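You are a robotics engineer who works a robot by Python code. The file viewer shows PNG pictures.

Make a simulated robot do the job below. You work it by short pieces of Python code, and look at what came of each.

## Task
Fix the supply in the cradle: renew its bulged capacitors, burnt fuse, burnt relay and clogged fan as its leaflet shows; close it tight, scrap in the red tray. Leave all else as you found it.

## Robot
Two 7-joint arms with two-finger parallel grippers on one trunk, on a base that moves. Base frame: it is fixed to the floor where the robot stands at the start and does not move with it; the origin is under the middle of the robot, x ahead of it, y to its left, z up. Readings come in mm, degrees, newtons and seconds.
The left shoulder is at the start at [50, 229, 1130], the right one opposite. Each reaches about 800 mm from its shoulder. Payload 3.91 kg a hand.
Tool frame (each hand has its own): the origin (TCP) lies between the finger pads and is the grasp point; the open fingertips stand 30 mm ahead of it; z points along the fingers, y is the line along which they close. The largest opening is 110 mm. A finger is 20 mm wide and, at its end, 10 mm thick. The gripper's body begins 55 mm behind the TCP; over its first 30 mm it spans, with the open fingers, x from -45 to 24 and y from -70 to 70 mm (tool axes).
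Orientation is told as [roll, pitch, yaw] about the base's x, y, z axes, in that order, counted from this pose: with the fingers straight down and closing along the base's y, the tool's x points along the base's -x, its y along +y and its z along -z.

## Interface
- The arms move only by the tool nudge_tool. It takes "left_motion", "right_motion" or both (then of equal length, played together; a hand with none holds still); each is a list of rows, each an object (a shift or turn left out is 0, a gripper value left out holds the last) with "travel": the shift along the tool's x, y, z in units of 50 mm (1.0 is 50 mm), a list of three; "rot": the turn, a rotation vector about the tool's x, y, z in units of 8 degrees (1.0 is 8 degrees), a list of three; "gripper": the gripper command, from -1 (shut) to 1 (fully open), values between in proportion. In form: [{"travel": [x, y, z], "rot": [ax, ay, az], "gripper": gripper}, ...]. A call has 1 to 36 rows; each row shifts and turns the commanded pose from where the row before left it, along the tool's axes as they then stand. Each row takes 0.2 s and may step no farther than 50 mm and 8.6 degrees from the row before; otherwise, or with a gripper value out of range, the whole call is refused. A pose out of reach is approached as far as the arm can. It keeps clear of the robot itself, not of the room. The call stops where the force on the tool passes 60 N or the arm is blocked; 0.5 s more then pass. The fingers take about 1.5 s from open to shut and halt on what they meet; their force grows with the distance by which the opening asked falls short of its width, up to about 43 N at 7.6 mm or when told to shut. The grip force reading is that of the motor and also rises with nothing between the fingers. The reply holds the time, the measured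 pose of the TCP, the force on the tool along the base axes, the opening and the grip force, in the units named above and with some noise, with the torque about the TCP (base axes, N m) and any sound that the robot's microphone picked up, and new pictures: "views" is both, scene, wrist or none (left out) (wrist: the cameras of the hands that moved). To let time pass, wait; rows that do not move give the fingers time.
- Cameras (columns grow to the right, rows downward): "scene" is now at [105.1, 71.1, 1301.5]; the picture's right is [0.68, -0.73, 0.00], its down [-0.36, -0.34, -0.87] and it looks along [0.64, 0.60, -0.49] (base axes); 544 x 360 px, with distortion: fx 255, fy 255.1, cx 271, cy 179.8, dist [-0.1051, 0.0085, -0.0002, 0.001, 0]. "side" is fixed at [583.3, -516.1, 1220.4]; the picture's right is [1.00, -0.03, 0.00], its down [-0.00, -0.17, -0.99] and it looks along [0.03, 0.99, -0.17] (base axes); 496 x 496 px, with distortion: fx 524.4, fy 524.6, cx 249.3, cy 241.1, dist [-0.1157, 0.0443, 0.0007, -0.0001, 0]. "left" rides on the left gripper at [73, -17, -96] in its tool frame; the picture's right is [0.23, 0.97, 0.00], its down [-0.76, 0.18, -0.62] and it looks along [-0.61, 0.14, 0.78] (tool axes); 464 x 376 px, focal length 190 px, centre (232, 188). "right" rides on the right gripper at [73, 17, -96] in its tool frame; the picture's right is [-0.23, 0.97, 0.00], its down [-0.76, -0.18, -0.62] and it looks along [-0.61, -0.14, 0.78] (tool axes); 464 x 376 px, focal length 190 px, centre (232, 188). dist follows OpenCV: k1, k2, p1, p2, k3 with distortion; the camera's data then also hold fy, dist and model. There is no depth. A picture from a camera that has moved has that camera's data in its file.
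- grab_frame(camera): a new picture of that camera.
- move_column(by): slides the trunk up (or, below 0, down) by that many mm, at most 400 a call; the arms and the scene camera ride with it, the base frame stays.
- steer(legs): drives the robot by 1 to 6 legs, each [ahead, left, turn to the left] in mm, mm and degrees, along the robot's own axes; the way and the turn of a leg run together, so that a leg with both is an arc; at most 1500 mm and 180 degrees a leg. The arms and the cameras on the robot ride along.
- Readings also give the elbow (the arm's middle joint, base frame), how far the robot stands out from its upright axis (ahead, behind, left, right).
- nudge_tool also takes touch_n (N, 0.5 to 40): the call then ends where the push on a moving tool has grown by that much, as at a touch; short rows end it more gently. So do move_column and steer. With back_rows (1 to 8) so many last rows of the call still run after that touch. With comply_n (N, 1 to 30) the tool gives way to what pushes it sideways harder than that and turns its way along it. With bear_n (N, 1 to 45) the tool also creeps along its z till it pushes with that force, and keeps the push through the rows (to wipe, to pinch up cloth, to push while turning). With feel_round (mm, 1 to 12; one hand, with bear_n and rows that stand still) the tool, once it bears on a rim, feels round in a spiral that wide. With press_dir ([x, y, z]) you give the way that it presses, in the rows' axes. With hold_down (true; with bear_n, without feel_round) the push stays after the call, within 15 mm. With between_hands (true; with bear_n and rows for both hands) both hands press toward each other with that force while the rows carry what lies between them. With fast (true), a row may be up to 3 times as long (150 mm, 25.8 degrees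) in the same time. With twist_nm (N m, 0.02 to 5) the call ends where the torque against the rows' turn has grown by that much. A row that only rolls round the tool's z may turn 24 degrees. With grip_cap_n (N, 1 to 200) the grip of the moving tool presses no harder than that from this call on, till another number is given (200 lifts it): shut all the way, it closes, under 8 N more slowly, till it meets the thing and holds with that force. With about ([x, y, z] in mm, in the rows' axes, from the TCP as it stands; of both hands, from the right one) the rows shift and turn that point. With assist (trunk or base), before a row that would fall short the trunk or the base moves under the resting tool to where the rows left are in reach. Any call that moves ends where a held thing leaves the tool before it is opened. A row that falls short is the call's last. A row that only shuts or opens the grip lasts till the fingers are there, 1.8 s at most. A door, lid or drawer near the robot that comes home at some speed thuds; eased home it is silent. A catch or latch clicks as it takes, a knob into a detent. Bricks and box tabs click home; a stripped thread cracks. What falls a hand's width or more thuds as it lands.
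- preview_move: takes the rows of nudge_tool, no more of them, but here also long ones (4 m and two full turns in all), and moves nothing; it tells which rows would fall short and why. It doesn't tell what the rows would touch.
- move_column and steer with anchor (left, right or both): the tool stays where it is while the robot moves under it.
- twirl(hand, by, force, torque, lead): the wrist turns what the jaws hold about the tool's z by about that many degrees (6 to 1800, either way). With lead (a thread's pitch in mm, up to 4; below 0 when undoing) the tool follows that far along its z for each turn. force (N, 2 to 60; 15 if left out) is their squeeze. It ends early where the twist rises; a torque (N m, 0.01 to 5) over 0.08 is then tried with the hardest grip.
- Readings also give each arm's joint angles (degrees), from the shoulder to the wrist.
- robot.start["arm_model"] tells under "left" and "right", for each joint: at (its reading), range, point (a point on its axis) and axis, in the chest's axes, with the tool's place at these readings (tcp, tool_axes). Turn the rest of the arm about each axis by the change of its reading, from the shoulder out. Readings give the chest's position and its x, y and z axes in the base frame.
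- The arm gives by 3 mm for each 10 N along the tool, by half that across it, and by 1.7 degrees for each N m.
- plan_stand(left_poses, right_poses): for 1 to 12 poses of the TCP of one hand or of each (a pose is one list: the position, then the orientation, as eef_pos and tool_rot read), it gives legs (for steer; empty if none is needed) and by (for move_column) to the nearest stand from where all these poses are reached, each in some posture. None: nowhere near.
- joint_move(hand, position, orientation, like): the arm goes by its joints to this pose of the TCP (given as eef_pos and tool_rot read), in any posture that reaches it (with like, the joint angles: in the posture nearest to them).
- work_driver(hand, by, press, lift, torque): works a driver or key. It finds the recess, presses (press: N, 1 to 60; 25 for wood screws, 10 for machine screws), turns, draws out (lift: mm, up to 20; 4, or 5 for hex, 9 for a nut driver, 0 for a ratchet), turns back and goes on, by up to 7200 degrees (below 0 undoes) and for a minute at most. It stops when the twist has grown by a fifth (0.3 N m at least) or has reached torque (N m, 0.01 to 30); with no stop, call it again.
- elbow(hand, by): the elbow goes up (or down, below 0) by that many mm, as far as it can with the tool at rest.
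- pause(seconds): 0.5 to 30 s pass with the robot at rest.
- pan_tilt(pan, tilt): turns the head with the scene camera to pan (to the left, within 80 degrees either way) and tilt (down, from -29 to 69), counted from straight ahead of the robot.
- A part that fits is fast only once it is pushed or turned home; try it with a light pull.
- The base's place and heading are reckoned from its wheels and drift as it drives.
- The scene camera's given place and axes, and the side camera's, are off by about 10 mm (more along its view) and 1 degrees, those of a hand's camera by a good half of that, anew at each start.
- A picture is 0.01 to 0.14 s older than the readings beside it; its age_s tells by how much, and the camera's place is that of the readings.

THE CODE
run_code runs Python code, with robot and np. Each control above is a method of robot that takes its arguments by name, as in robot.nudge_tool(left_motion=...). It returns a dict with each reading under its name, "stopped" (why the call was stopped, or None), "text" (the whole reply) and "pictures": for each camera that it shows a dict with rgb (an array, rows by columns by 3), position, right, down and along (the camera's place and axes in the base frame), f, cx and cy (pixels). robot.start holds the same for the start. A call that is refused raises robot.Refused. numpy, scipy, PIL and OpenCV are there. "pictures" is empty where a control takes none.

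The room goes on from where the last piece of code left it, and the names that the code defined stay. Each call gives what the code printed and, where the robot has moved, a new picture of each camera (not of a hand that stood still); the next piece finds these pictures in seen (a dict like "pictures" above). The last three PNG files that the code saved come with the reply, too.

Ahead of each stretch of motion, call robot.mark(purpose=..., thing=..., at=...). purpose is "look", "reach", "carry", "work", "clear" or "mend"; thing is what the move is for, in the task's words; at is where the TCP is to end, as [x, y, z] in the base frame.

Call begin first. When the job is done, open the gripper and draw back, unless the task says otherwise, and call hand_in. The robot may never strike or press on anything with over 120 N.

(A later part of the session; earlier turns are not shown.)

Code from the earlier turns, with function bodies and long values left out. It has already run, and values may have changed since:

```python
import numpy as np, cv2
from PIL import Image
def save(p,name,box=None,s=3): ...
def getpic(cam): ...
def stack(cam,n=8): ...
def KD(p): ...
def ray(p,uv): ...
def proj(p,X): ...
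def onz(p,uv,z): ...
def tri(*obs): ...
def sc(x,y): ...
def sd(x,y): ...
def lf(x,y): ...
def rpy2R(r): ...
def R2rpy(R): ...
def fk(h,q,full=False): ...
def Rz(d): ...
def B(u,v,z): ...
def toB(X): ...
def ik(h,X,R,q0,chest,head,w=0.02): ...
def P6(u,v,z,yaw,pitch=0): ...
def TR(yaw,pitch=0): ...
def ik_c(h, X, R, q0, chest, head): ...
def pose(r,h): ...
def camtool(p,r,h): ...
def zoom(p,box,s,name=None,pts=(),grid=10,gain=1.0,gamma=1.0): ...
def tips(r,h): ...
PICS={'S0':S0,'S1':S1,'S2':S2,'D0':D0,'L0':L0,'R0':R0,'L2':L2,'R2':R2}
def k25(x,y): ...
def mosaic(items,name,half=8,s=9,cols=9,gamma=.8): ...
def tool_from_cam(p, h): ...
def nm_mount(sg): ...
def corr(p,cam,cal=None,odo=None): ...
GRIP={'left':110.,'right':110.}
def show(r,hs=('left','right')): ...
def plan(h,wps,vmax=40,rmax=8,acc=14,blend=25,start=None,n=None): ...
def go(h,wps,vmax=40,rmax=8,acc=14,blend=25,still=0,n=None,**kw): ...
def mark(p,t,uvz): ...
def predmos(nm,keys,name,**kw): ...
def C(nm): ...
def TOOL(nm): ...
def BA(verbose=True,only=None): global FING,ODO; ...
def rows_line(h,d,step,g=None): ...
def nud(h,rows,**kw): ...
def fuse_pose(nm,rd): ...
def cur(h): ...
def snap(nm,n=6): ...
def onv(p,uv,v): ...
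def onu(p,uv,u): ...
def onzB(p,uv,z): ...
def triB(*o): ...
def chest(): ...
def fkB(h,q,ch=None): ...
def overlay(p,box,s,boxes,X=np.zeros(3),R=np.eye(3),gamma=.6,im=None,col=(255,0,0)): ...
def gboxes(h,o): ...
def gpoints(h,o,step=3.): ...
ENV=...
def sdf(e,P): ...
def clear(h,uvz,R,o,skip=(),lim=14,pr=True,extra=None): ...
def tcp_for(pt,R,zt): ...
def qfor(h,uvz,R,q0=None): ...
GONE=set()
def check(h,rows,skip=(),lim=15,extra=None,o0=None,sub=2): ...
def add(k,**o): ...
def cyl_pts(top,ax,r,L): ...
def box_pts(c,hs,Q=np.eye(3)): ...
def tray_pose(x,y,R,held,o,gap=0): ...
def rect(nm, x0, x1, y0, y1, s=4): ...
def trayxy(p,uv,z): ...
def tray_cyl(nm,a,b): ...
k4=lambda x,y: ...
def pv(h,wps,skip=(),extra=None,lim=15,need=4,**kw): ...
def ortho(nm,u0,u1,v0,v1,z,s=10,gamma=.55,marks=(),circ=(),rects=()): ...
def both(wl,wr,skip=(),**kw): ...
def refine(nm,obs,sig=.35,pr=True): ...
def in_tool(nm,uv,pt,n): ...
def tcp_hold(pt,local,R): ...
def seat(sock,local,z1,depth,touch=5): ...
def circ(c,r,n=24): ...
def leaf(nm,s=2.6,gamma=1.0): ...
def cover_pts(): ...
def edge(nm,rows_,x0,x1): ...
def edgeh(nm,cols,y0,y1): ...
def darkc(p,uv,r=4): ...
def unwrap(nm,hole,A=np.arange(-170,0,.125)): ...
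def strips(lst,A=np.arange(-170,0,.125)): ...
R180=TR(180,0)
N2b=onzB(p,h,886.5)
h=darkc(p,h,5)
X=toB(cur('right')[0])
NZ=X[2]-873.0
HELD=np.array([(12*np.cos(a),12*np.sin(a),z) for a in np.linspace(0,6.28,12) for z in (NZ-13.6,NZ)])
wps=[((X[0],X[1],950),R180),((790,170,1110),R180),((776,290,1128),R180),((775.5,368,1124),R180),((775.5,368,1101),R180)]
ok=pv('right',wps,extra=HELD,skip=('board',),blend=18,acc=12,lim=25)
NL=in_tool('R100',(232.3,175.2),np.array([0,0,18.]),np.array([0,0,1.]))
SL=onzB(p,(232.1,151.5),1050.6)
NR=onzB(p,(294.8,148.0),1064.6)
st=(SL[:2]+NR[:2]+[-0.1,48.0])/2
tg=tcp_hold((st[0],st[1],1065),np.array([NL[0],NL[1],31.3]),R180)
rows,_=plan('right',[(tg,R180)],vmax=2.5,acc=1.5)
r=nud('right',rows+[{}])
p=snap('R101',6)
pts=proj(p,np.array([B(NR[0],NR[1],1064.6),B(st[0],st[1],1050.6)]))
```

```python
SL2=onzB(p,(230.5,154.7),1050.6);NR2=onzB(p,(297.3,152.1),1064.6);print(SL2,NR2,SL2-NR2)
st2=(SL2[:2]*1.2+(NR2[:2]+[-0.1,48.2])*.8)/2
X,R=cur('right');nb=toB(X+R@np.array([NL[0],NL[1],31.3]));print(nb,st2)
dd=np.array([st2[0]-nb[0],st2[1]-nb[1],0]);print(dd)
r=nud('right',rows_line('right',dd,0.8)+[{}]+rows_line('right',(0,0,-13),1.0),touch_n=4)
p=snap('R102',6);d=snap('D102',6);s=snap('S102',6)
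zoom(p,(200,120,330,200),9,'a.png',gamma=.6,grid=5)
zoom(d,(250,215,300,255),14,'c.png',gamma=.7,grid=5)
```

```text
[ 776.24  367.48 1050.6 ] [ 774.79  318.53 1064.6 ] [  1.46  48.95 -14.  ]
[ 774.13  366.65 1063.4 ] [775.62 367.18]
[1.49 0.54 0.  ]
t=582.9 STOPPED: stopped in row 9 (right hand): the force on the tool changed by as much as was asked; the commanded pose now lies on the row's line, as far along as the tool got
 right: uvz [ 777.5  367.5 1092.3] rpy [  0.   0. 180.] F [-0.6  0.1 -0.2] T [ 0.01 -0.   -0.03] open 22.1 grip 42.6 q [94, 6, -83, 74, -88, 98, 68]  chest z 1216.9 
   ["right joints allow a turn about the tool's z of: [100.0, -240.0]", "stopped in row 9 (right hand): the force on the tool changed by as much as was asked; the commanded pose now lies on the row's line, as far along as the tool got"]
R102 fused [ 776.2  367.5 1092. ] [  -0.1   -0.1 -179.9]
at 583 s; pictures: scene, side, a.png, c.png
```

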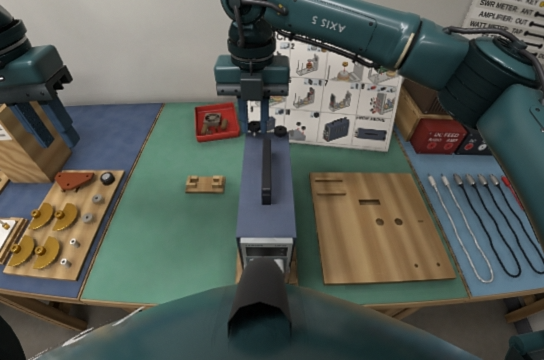

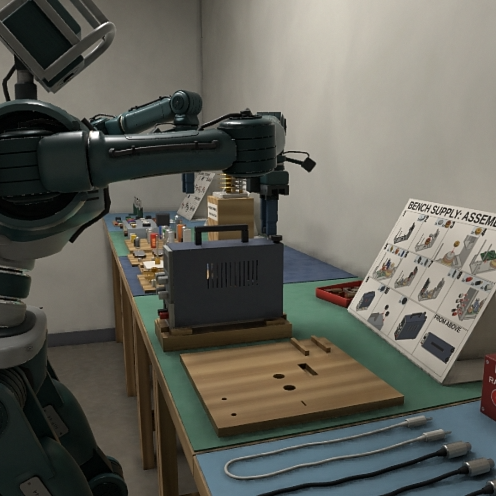

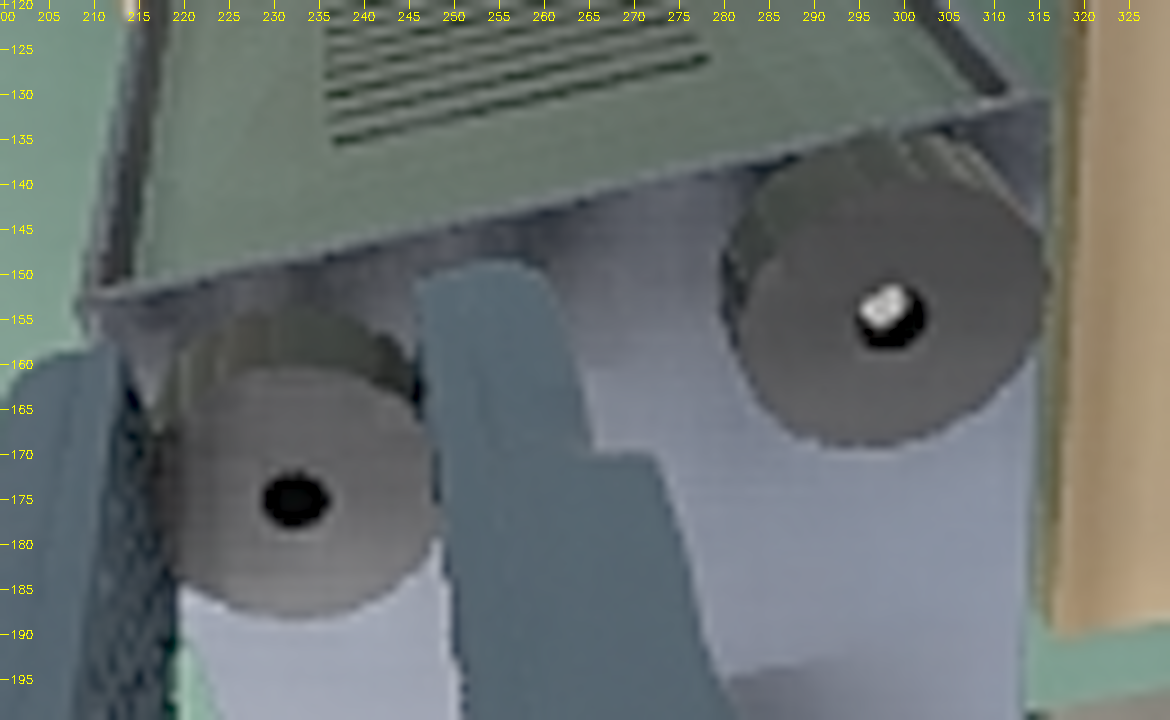

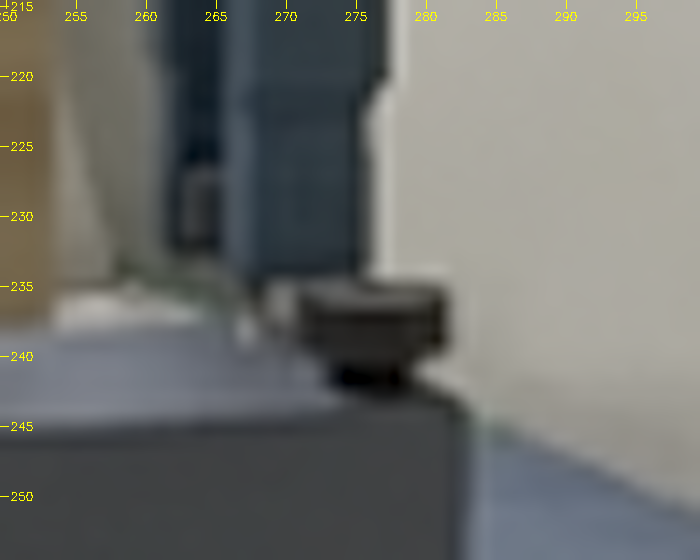

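```python
ez=np.array([0,0,1.])
zoom(C('R91'),(285,138,312,165),24,'a.png',gamma=.8,grid=5)
zoom(C('R102'),(285,140,312,167),24,'b.png',gamma=.7,grid=5)
Image.fromarray(np.hstack([zoom(C(n),(243,108,265,140),24,None,gamma=.7,grid=5) for n in ('S89','S100','S102')])).save('c.png')
for nm,uv,z in (('R89',(293.3,142.8),1102.5-1061),('R90',(296.3,150.1),1094.8-1061),('R91',(299.7,156.1),1085.7-1061),('R102',(298.6,154.7),1092.1-1064.8),('R102',(297.7,153.0),1092.1-1061),('R101',(297.3,152.1),1094.9-1064.8),('R100',(294.8,148),1104.6-1064.8)):
    print(nm,in_tool(nm,uv,ez*z,ez).round(2))
for nm,uv,z in (('R89',(231.8,149.6),1102.5-1050.6),('R100',(232.1,151.0),1104.6-1050.6),('R101',(230.5,154.7),1094.9-1050.6)):
    print('base',nm,in_tool(nm,uv,ez*z,ez).round(2))
```

```text
R89 [ 2.02 48.04 41.5 ]
R90 [-0.18 48.2  33.8 ]
R91 [-0.03 48.13 24.7 ]
R102 [-0.37 48.08 27.3 ]
R102 [-1.19 48.47 31.1 ]
R101 [ 0.23 47.94 30.1 ]
R100 [-1.68 48.63 39.8 ]
base R89 [ 1.95  0.15 51.9 ]
base R100 [-0.45 -0.14 54.  ]
base R101 [ 1.61 -1.04 44.3 ]
at 583 s; pictures: a.png, b.png, c.png
```

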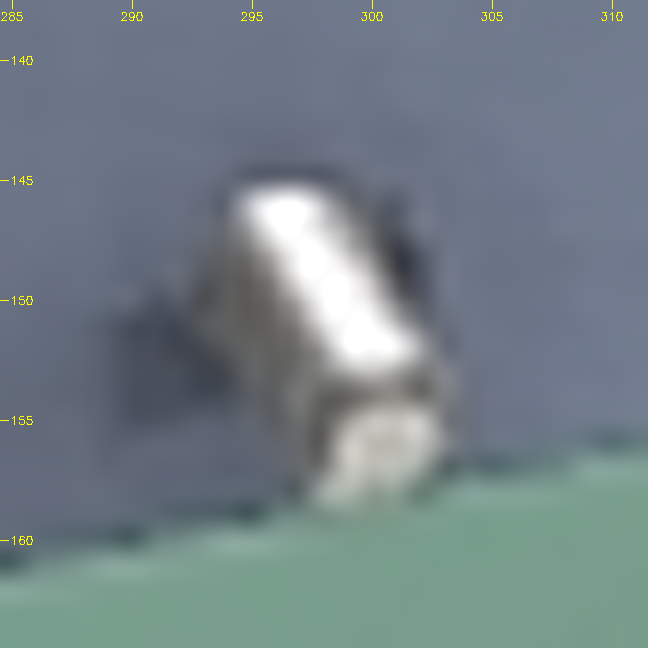

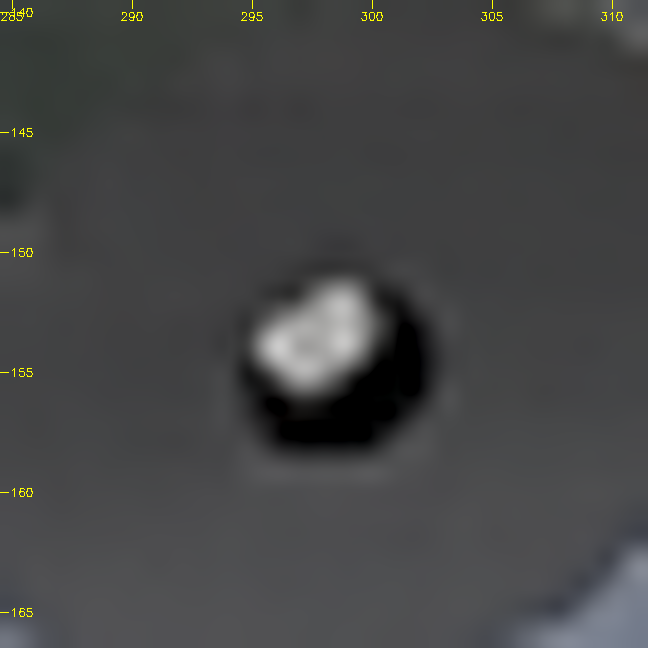

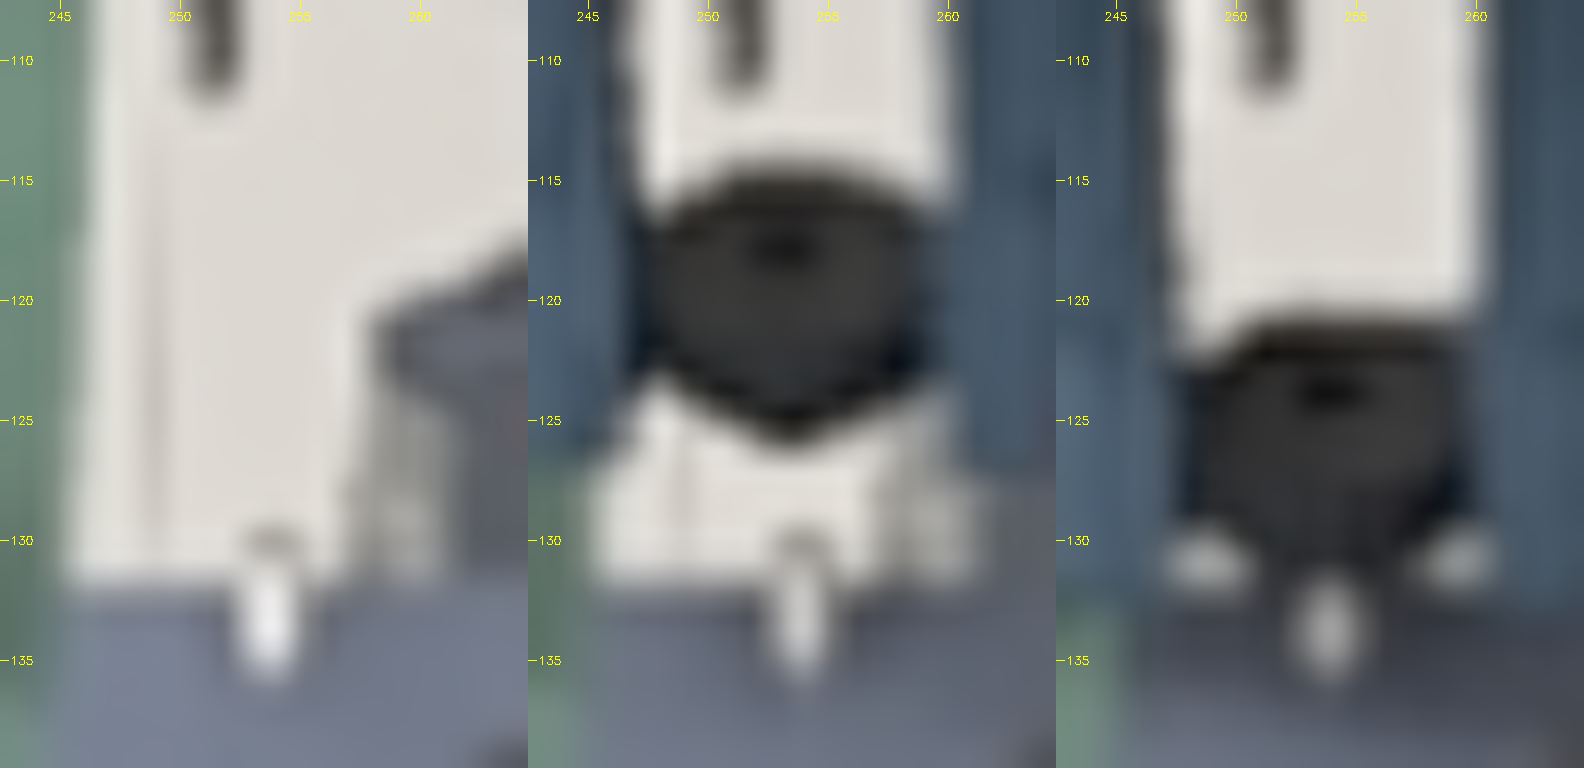

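```python
r=nud('right',rows_line('right',(0.6,0.65,0.3),1.0)+[{}]+rows_line('right',(0,0,-9.5),1.0),touch_n=4)
p=snap('R103',6);d=snap('D103',6);s=snap('S103',6)
zoom(p,(200,120,330,200),9,'a.png',gamma=.6,grid=5)
zoom(d,(250,215,300,255),14,'c.png',gamma=.7,grid=5)
```

```text
t=584.7 STOPPED: stopped in row 7 (right hand): the force on the tool changed by as much as was asked; the commanded pose now lies on the row's line, as far along as the tool got
 right: uvz [ 777.9  367.5 1092.8] rpy [  0.   0. 180.] F [-0.6 -0.2  0.6] T [-0.02  0.03 -0.02] open 22.1 grip 43.1 q [94, 6, -83, 74, -88, 98, 68]  chest z 1216.9 
   ["right joints allow a turn about the tool's z of: [100.0, -240.0]", "stopped in row 7 (right hand): the force on the tool changed by as much as was asked; the commanded pose now lies on the row's line, as far along as the tool got"]
R103 fused [ 776.6  367.5 1092.4] [  -0.1   -0.  -179.9]
at 585 s; pictures: scene, side, a.png, c.png
```

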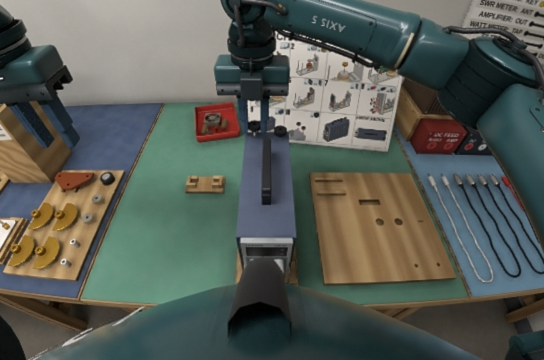

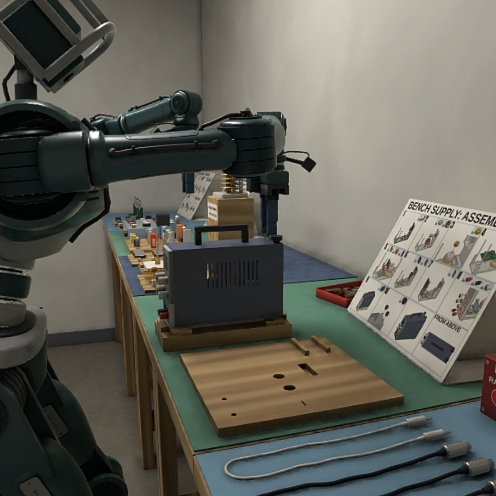

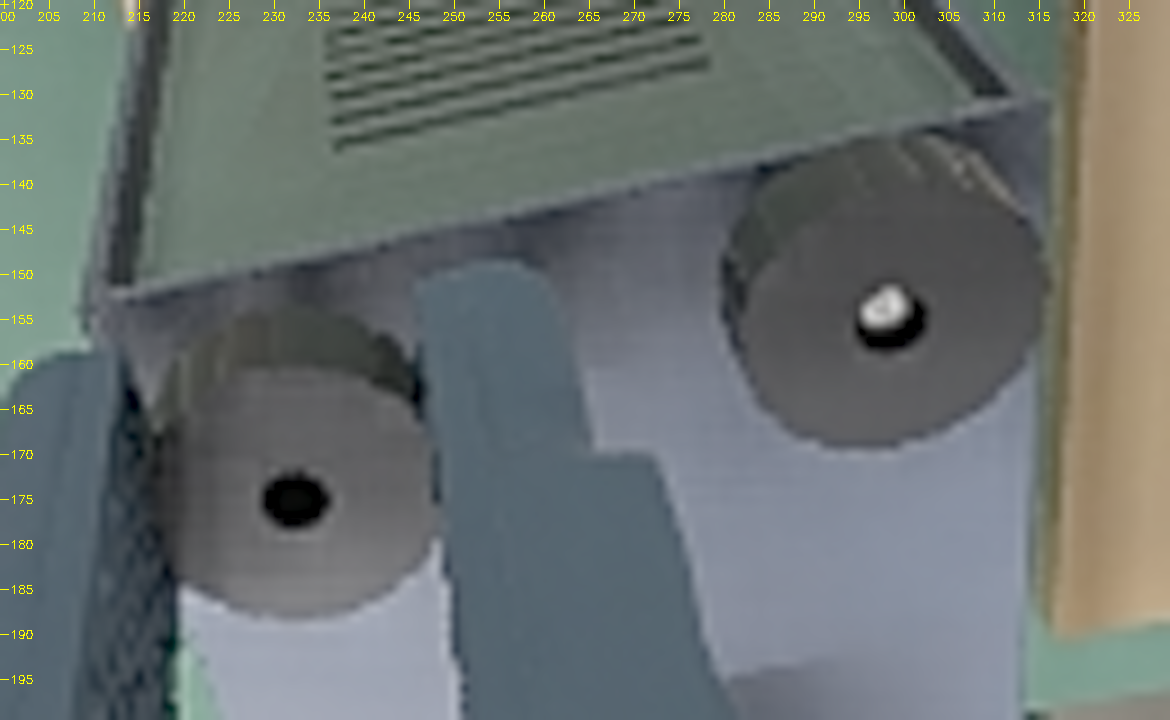

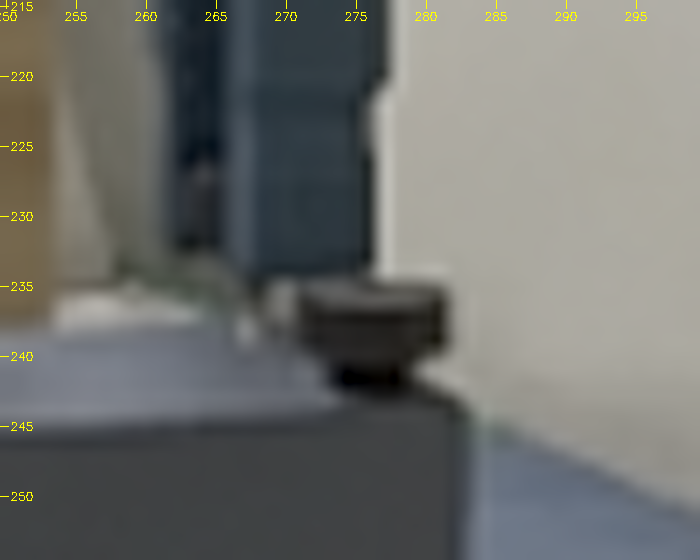

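```python
r=nud('right',[{},{}],bear_n=6,feel_round=2.5)
print('\n'.join(r['text'].split('\n')[-5:]))
p=snap('R104',6);d=snap('D104',6);s=snap('S104',6)
zoom(p,(200,120,330,200),9,'a.png',gamma=.6,grid=5)
zoom(d,(250,215,300,255),14,'c.png',gamma=.7,grid=5)
```

```text
t=589.3 STOPPED: stopped in row 2 (right hand): it sank and bears again, or is held from two sides; the commanded pose is now the measured one
 right: uvz [ 775.8  367.3 1085.9] rpy [ -0.5   0.  179.8] F [ 0.7 -0.3  0.5] T [ 0.03  0.03 -0.04] open 21.9 grip 43.0 q [93, 7, -83, 75, -89, 97, 68]  chest z 1216.8 
   ["right joints allow a turn about the tool's z of: [100.0, -240.0]", 'the right tool went since the first touch: [-1.2, -0.3, -7.0]', 'stopped in row 2 (right hand): it sank and bears again, or is held from two sides; the commanded pose is now the measured one']
stands out: [589.0, 295.0, 573.0, 308.0]
chest position: [184.3, 409.0, 1216.8]
chest axes: [[0.9636, 0.2675, 0.0], [-0.2675, 0.9636, 0.0], [0.0, 0.0, 1.0]]
head pan, tilt: [0.0, 50.1]
stopped in row 2 (right hand): it sank and bears again, or is held from two sides; the commanded pose is now the measured one
R104 fused [ 774.6  367.1 1084.9] [ -0.5  -0.1 179.9]
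at 589 s; pictures: scene, right, side, a.png, c.png
```

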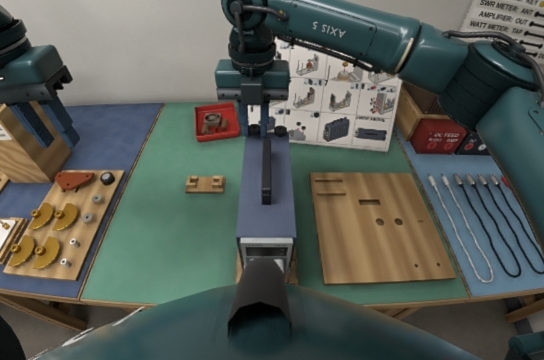

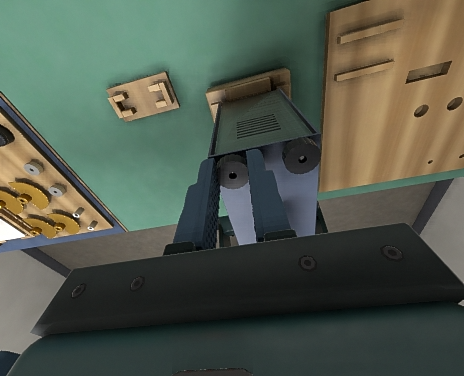

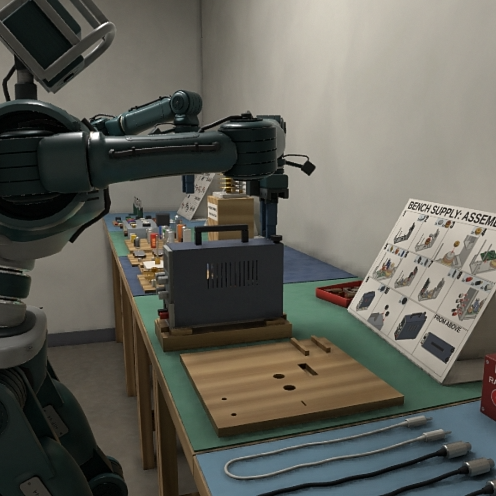

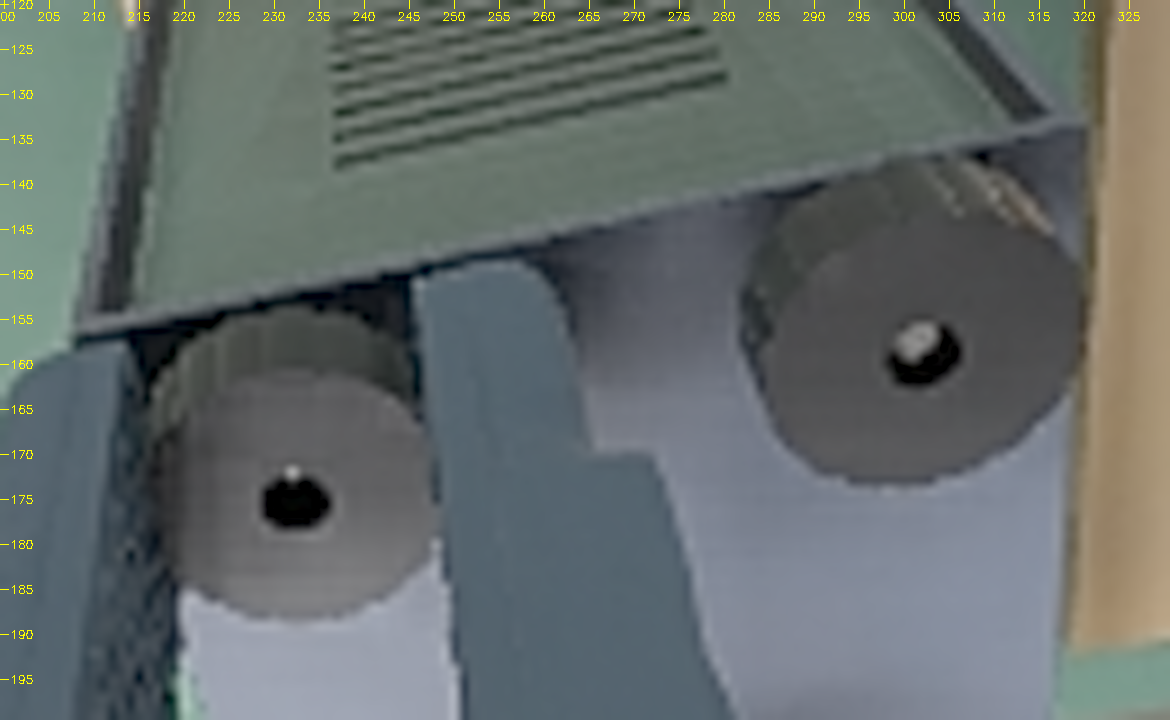

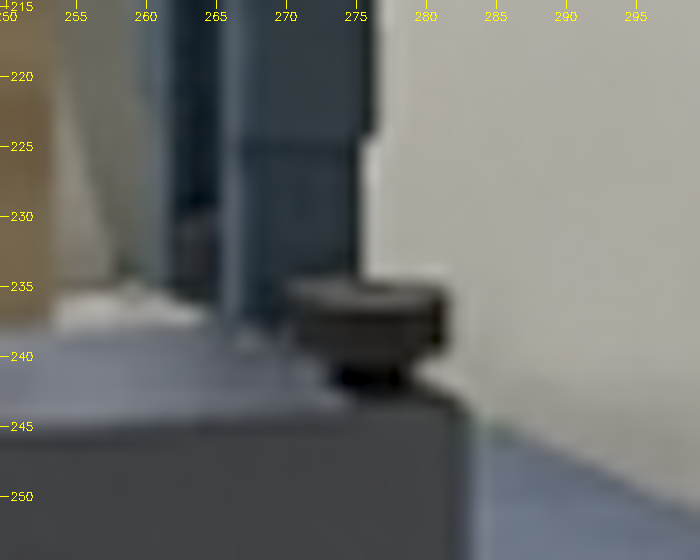

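```python
mark('work','thumb nut (second)',(775.8,367.5,1083))
r=robot.twirl(hand='right',by=1800,force=20,torque=0.5,lead=0.7)
show(r,('right',));print('\n'.join(r['text'].split('\n')[-4:]))
p=snap('R105',4);d=snap('D105',6);s=snap('S105',6)
zoom(p,(170,120,300,220),7,'a.png',gamma=.6)
zoom(d,(250,215,300,255),14,'c.png',gamma=.7,grid=5)
```

```text
t=652.8
 right: uvz [ 774.7  367.5 1083. ] rpy [-0.8  0.5 99.3] F [1.5 0.8 0.2] T [-0.01  0.01  0.  ] open 35.3 grip 0.1 q [95, 7, -87, 76, -87, 95, 149]  chest z 1216.9 
   ['fingers rolled: 1160.0', 'strokes: 7']
chest axes: [[0.9636, 0.2675, 0.0], [-0.2675, 0.9636, 0.0], [0.0, 0.0, 1.0]]
head pan, tilt: [0.0, 50.1]
fingers rolled: 1160.0
strokes: 7
R105 fused [ 774.3  368.1 1082. ] [-0.8  0.5 99.4]
at 653 s; pictures: scene, right, side, a.png, c.png
```

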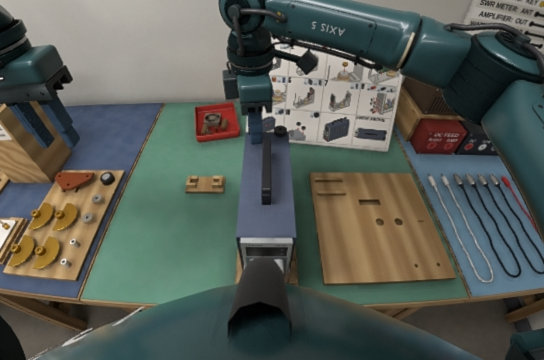

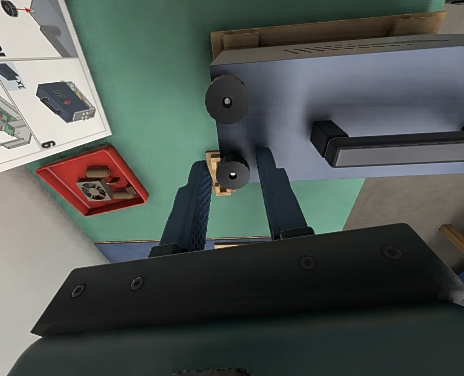

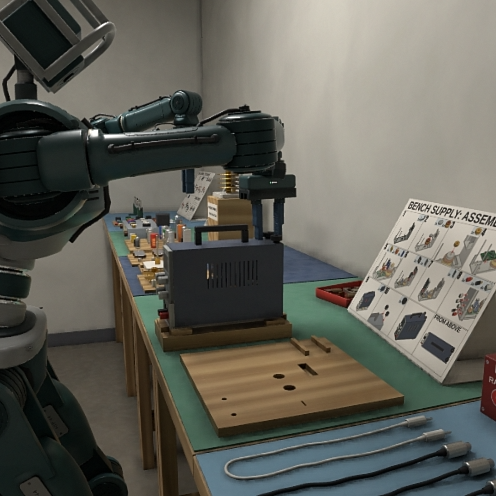

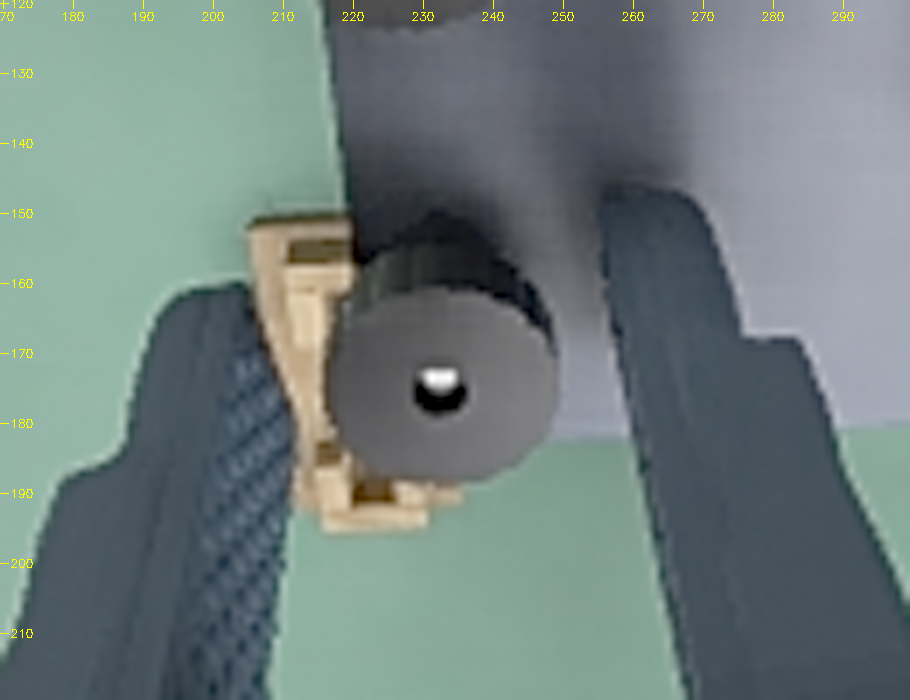

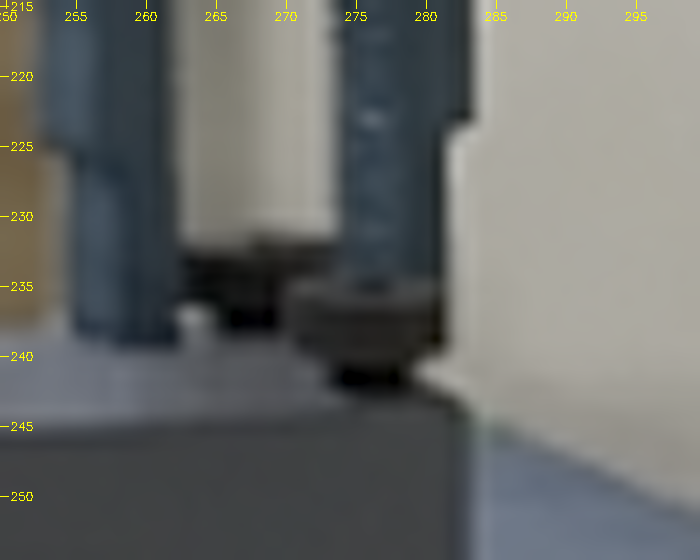

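```python
r=robot.twirl(hand='right',by=900,force=20,torque=0.5,lead=0.3)
show(r,('right',));print('\n'.join(r['text'].split('\n')[-4:]))
p=snap('R106',8);d=snap('D106',6);s=snap('S106',6)
zoom(p,(170,70,300,220),6,'a.png',gamma=.6)
zoom(d,(250,215,300,255),14,'c.png',gamma=.7,grid=5)
for nm in ('R105','R106','R93'):
    g=PICS[nm]['rgbf'].mean(2);print(nm,g[168:181,232:234].mean(1).round(0))
```

```text
t=684.9 STOPPED: it turns too hard, or the strokes slip, at about 0.34 N m
 right: uvz [ 774.8  367.5 1082.7] rpy [ -0.5   0.9 121.9] F [-0.5  0.2 -0.2] T [-0.01  0.    0.02] open 34.7 grip 0.0 q [95, 7, -87, 75, -87, 95, 127]  chest z 1216.9 
   ['fingers rolled: 320.0', 'strokes: 4', 'stopped: it turns too hard, or the strokes slip, at about 0.34 N m']
head pan, tilt: [0.0, 50.1]
fingers rolled: 320.0
strokes: 4
stopped: it turns too hard, or the strokes slip, at about 0.34 N m
R106 fused [ 774.6  368.  1082.5] [ -0.4   0.9 121.9]
R105 [ 52.  52.  52.  43.  60. 218. 216. 100.  15.   0.   1.  37.  72.]
R106 [ 62.  64.  60.  55. 149. 254. 252. 253.  72.   0.   3.  56.  88.]
R93 [ 62.  60.  64. 207. 254. 255. 142.  29.   0.  14.  80.  80.  77.]
at 685 s; pictures: scene, right, side, a.png, c.png
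```

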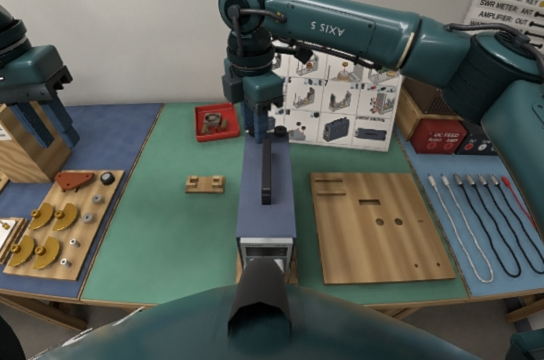

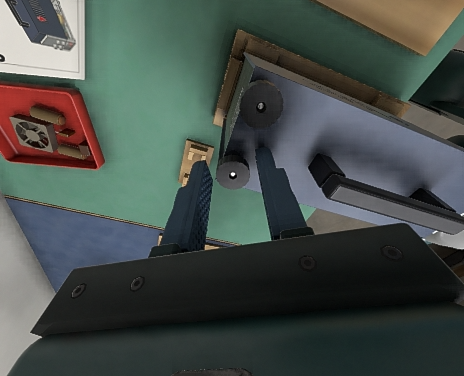

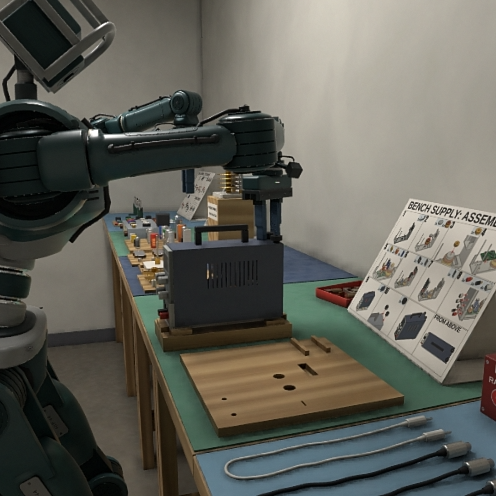

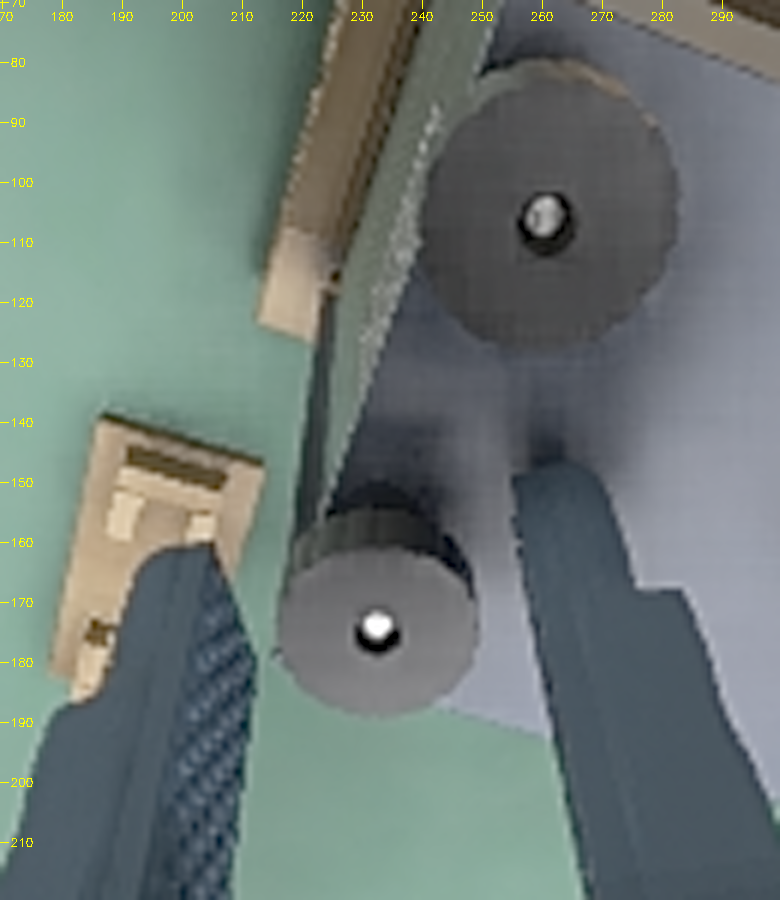

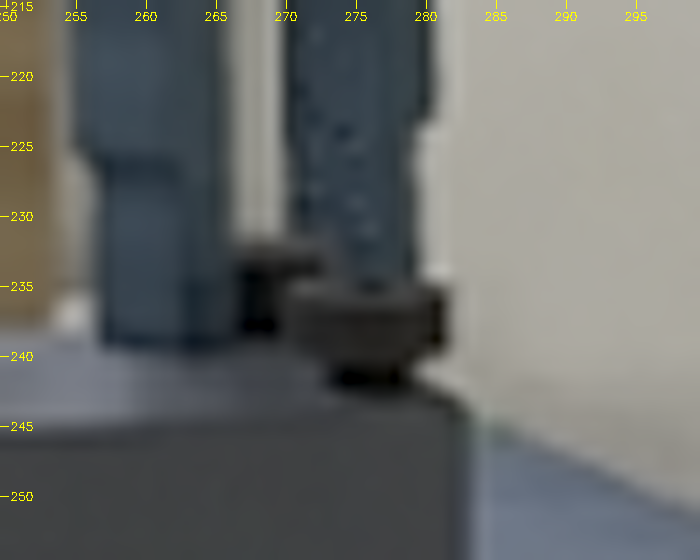

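```python
mark('work','thumb nut (second)',(774.8,367.7,1082.7))
r=nud('right',[{'gripper':-1},{}]);GRIP['right']=0
pa=snap('R107',12)
r=nud('right',[{'rot':[0,0,27.5/8/9]} for _ in range(9)],twist_nm=0.45)
print(r['right_torque'],r['stopped'])
pb=snap('R108',12)
Image.fromarray(np.hstack([zoom(q,(210,145,255,192),18,None,gamma=.6,gain=2.2,grid=5) for q in (pa,pb)])).save('b.png')
Image.fromarray(strips((('R105',(232.5,175.2)),('R106',(232.7,175.0)),('R107',(232.7,175.0)),('R108',(232.7,175.0))))).save('a.png')
```

```text
t=685.9
 right: uvz [ 774.8  367.5 1082.7] rpy [ -0.6   0.9 121.8] F [ 0.7 -0.6  0.4] T [ 0.01  0.01 -0.03] open 21.9 grip 42.9 q [95, 7, -87, 75, -87, 95, 127]  chest z 1216.9 
   ["right joints allow a turn about the tool's z of: [40.0, -290.0]"]
R107 fused [ 774.6  368.  1082.5] [ -0.5   0.9 121.9]
t=689.0
 right: uvz [ 774.7  367.4 1082.7] rpy [-0.6  0.7 94.8] F [-0.2  0.7 -0.5] T [ 0.04 -0.21  0.3 ] open 21.9 grip 42.6 q [96, 7, -87, 75, -86, 95, 154]  chest z 1216.9 
   ["right joints allow a turn about the tool's z of: [20.0, -320.0]"]
[0.09, -0.19, 0.3] None
R108 fused [ 774.4  367.7 1081.7] [-0.6  0.7 94.8]
at 689 s; pictures: scene, right, side, b.png, a.png
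```

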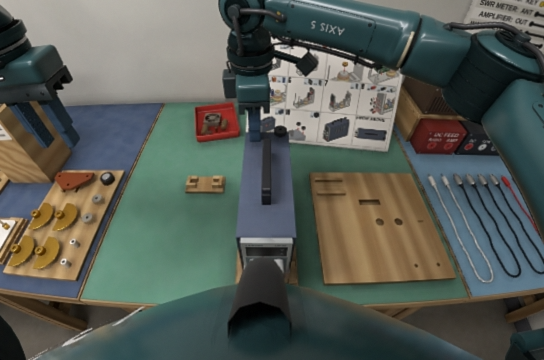

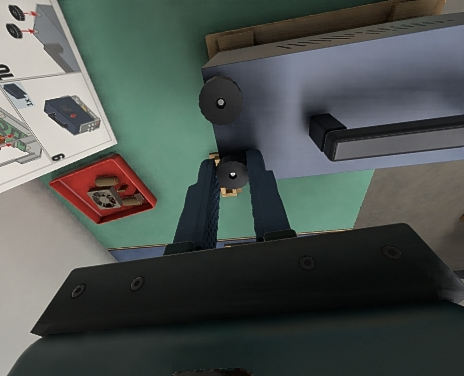

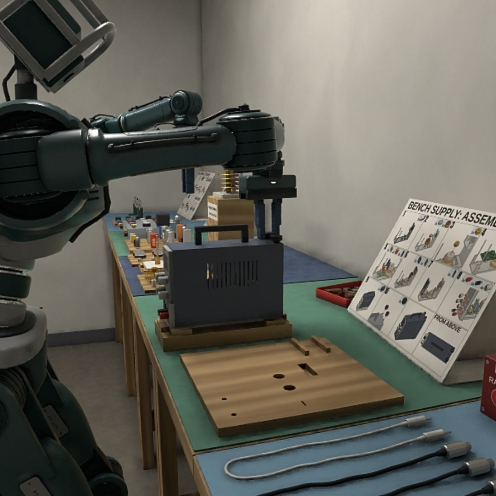

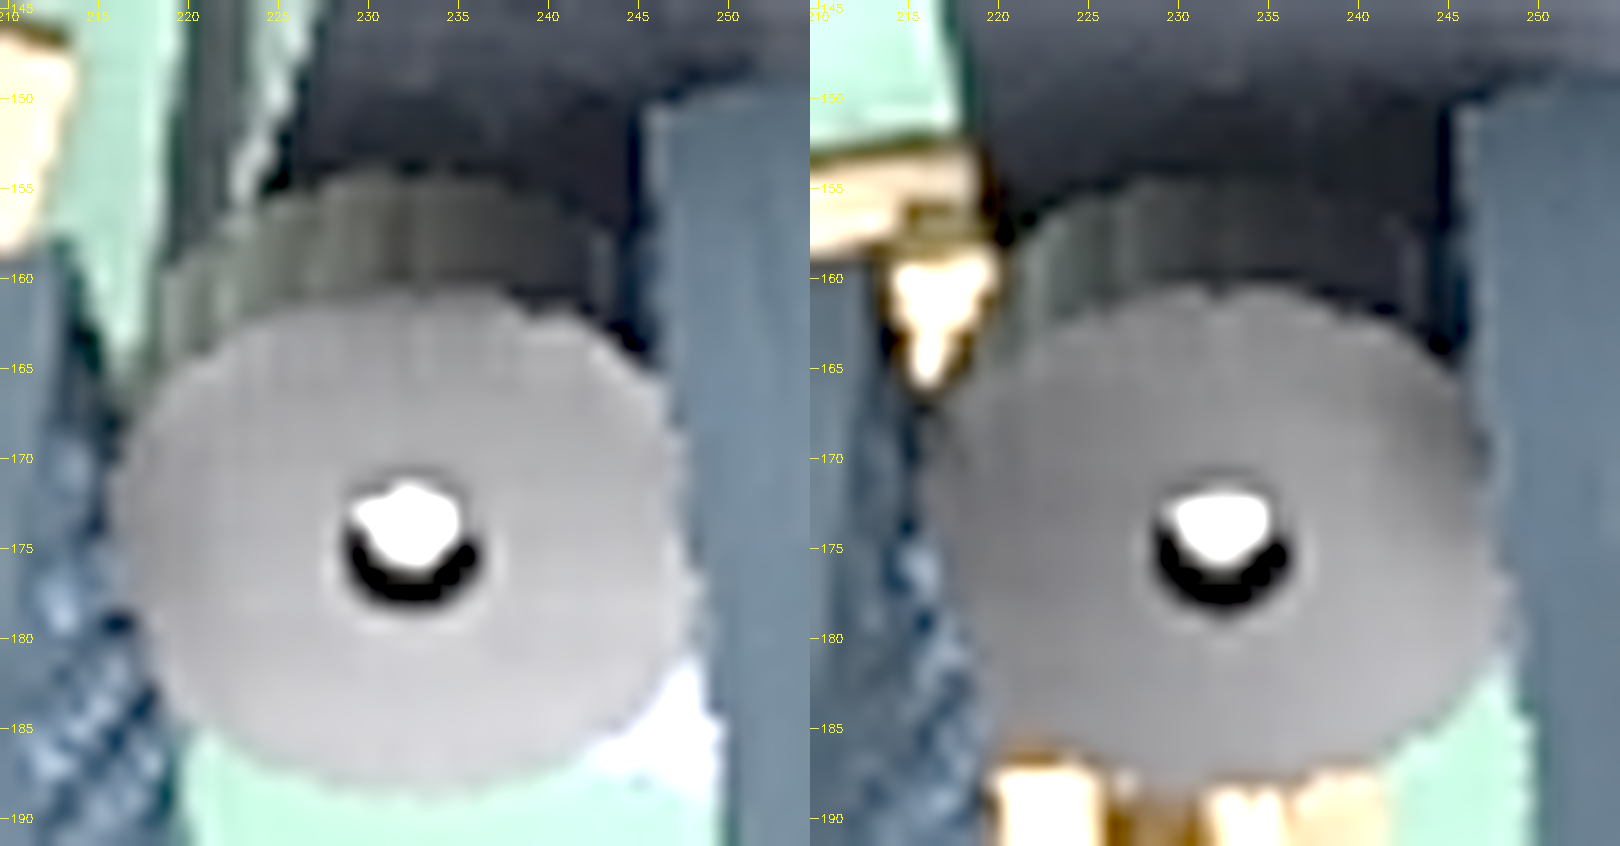

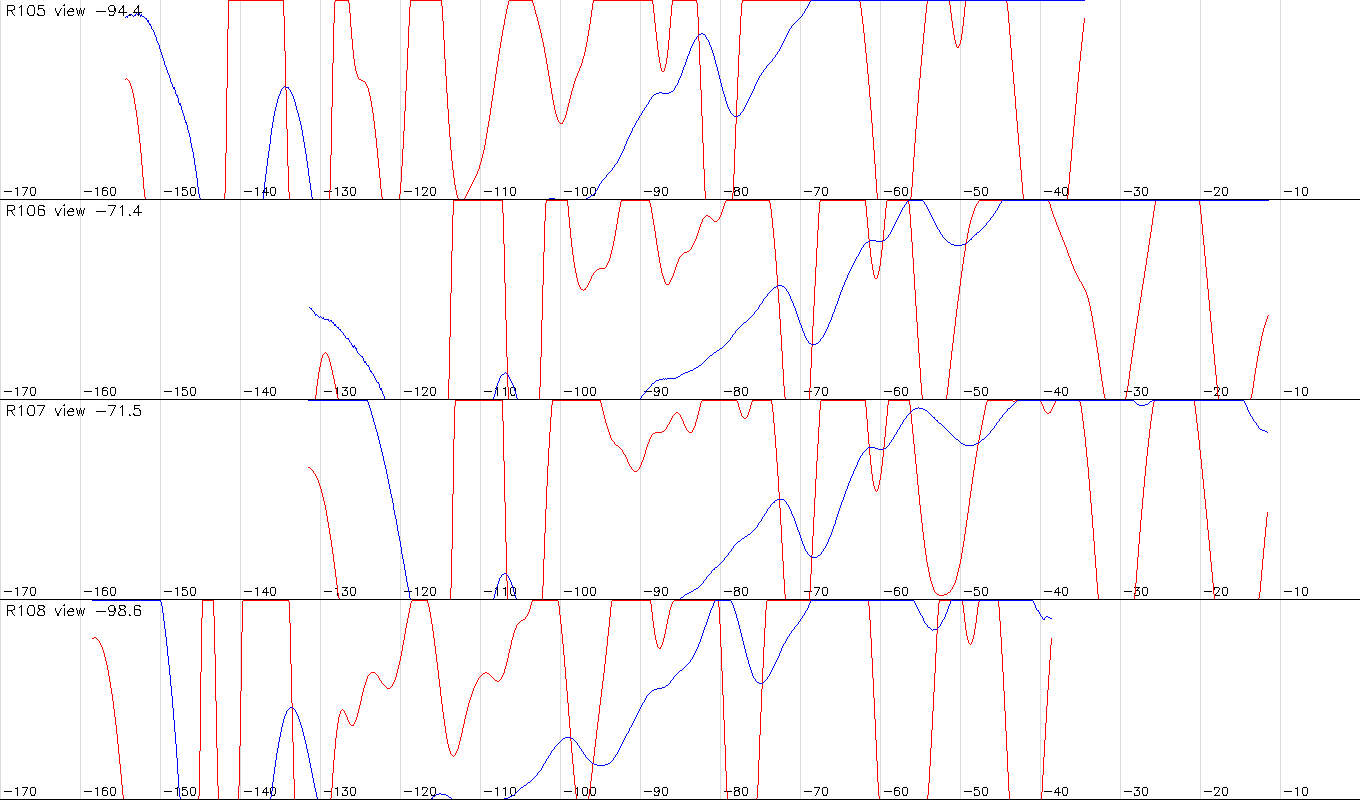

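```python
ENV['nutL']=('c',775.5,368,12,1050,1065)
Xb,Rn=cur('right');X=toB(Xb);GRIP['right']=35
wps=[((X[0],X[1],1135),None),((750,300,1175),None,45),((670,90,1180),TR(130,0),60)]
rows,g=plan('right',wps,blend=18,acc=12)
rows=[{'gripper':35/55-1}]+rows
t=robot.preview_move(right_motion=rows)['text'];print(len(rows),t);w=check('right',rows[1:],o0=35,lim=25,skip=('flange','rear','studR','studL'))
if 'every row' in t and all(v[0]>=3.5 for v in w.values()):
    mark('clear','thumb nut (second)',(670,90,1180))
    r=nud('right',rows)
    s=snap('S109',10);d=snap('D109',16);l=snap('L109',4);p=snap('R109',4)
    Image.fromarray(np.hstack([zoom(C(n),(258,222,292,250),20,None,gamma=.7,grid=5) for n in ('D0','D109')])).save('a.png')
    for nm in ('D0','D3','D109'):
        g=PICS[nm]['rgbf'].mean(2);print(nm,'R top',g[231:238,275:280].mean(1).round(0),'L top',g[228:235,268:272].mean(1).round(0),'R low',g[237:244,280].round(0),'cover',g[242:250,255:259].mean(1).round(0))
    Image.fromarray(np.hstack([zoom(C(n),(140,200,420,440),3,None,gamma=.8,grid=0) for n in ('D0','D109')])).save('b.png')
    zoom(s,(0,0,544,360),3,'c.png',gamma=.85,grid=0)
```

```text
13 every row is in reach
clearance {'nutL': (5.0, 'tip', 0), 'coverOn': (11.6, 'tip', 0), 'handleOn': (21.3, 'finger', 0)}
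t=692.3
 right: uvz [ 668.8   91.7 1180.2] rpy [ -0.3  -0.1 129.7] F [-1.4 -0.3 -0.3] T [-0.01  0.01 -0.02] open 59.9 grip 0.1 q [108, 59, -81, 114, -71, 108, 109]  chest z 1214.7 
   ["right joints allow a turn about the tool's z of: [60.0, -280.0]"]
L109 fused [ 660.9  642.5 1162.6] [ 0. -0. -0.]
R109 fused [ 668.1   92.1 1179.8] [ -0.4  -0.1 129.8]
D0 R top [138. 137. 138. 126.  72.  75.  18.] L top [119. 118. 116. 101.  79.  38.  13.] R low [ 23.  24.  23.  53. 103.  68.  37.] cover [109. 111. 106.  63.  36.  39.  39.  39.]
D3 R top [138. 137. 139. 126.  67.  72.  17.] L top [117. 116. 117. 100.  78.  36.  11.] R low [ 22.  23.  21.  52. 104.  67.  36.] cover [103. 104. 100.  59.  34.  37.  37.  37.]
D109 R top [138. 137. 138. 134.  72.  74.  14.] L top [119. 118. 117. 104.  81.  38.  12.] R low [ 12.  14.  13.  49. 109.  51.  27.] cover [106. 108. 103.  59.  35.  39.  39.  39.]
at 692 s; pictures: scene, right, side, a.png, b.png, c.png
```

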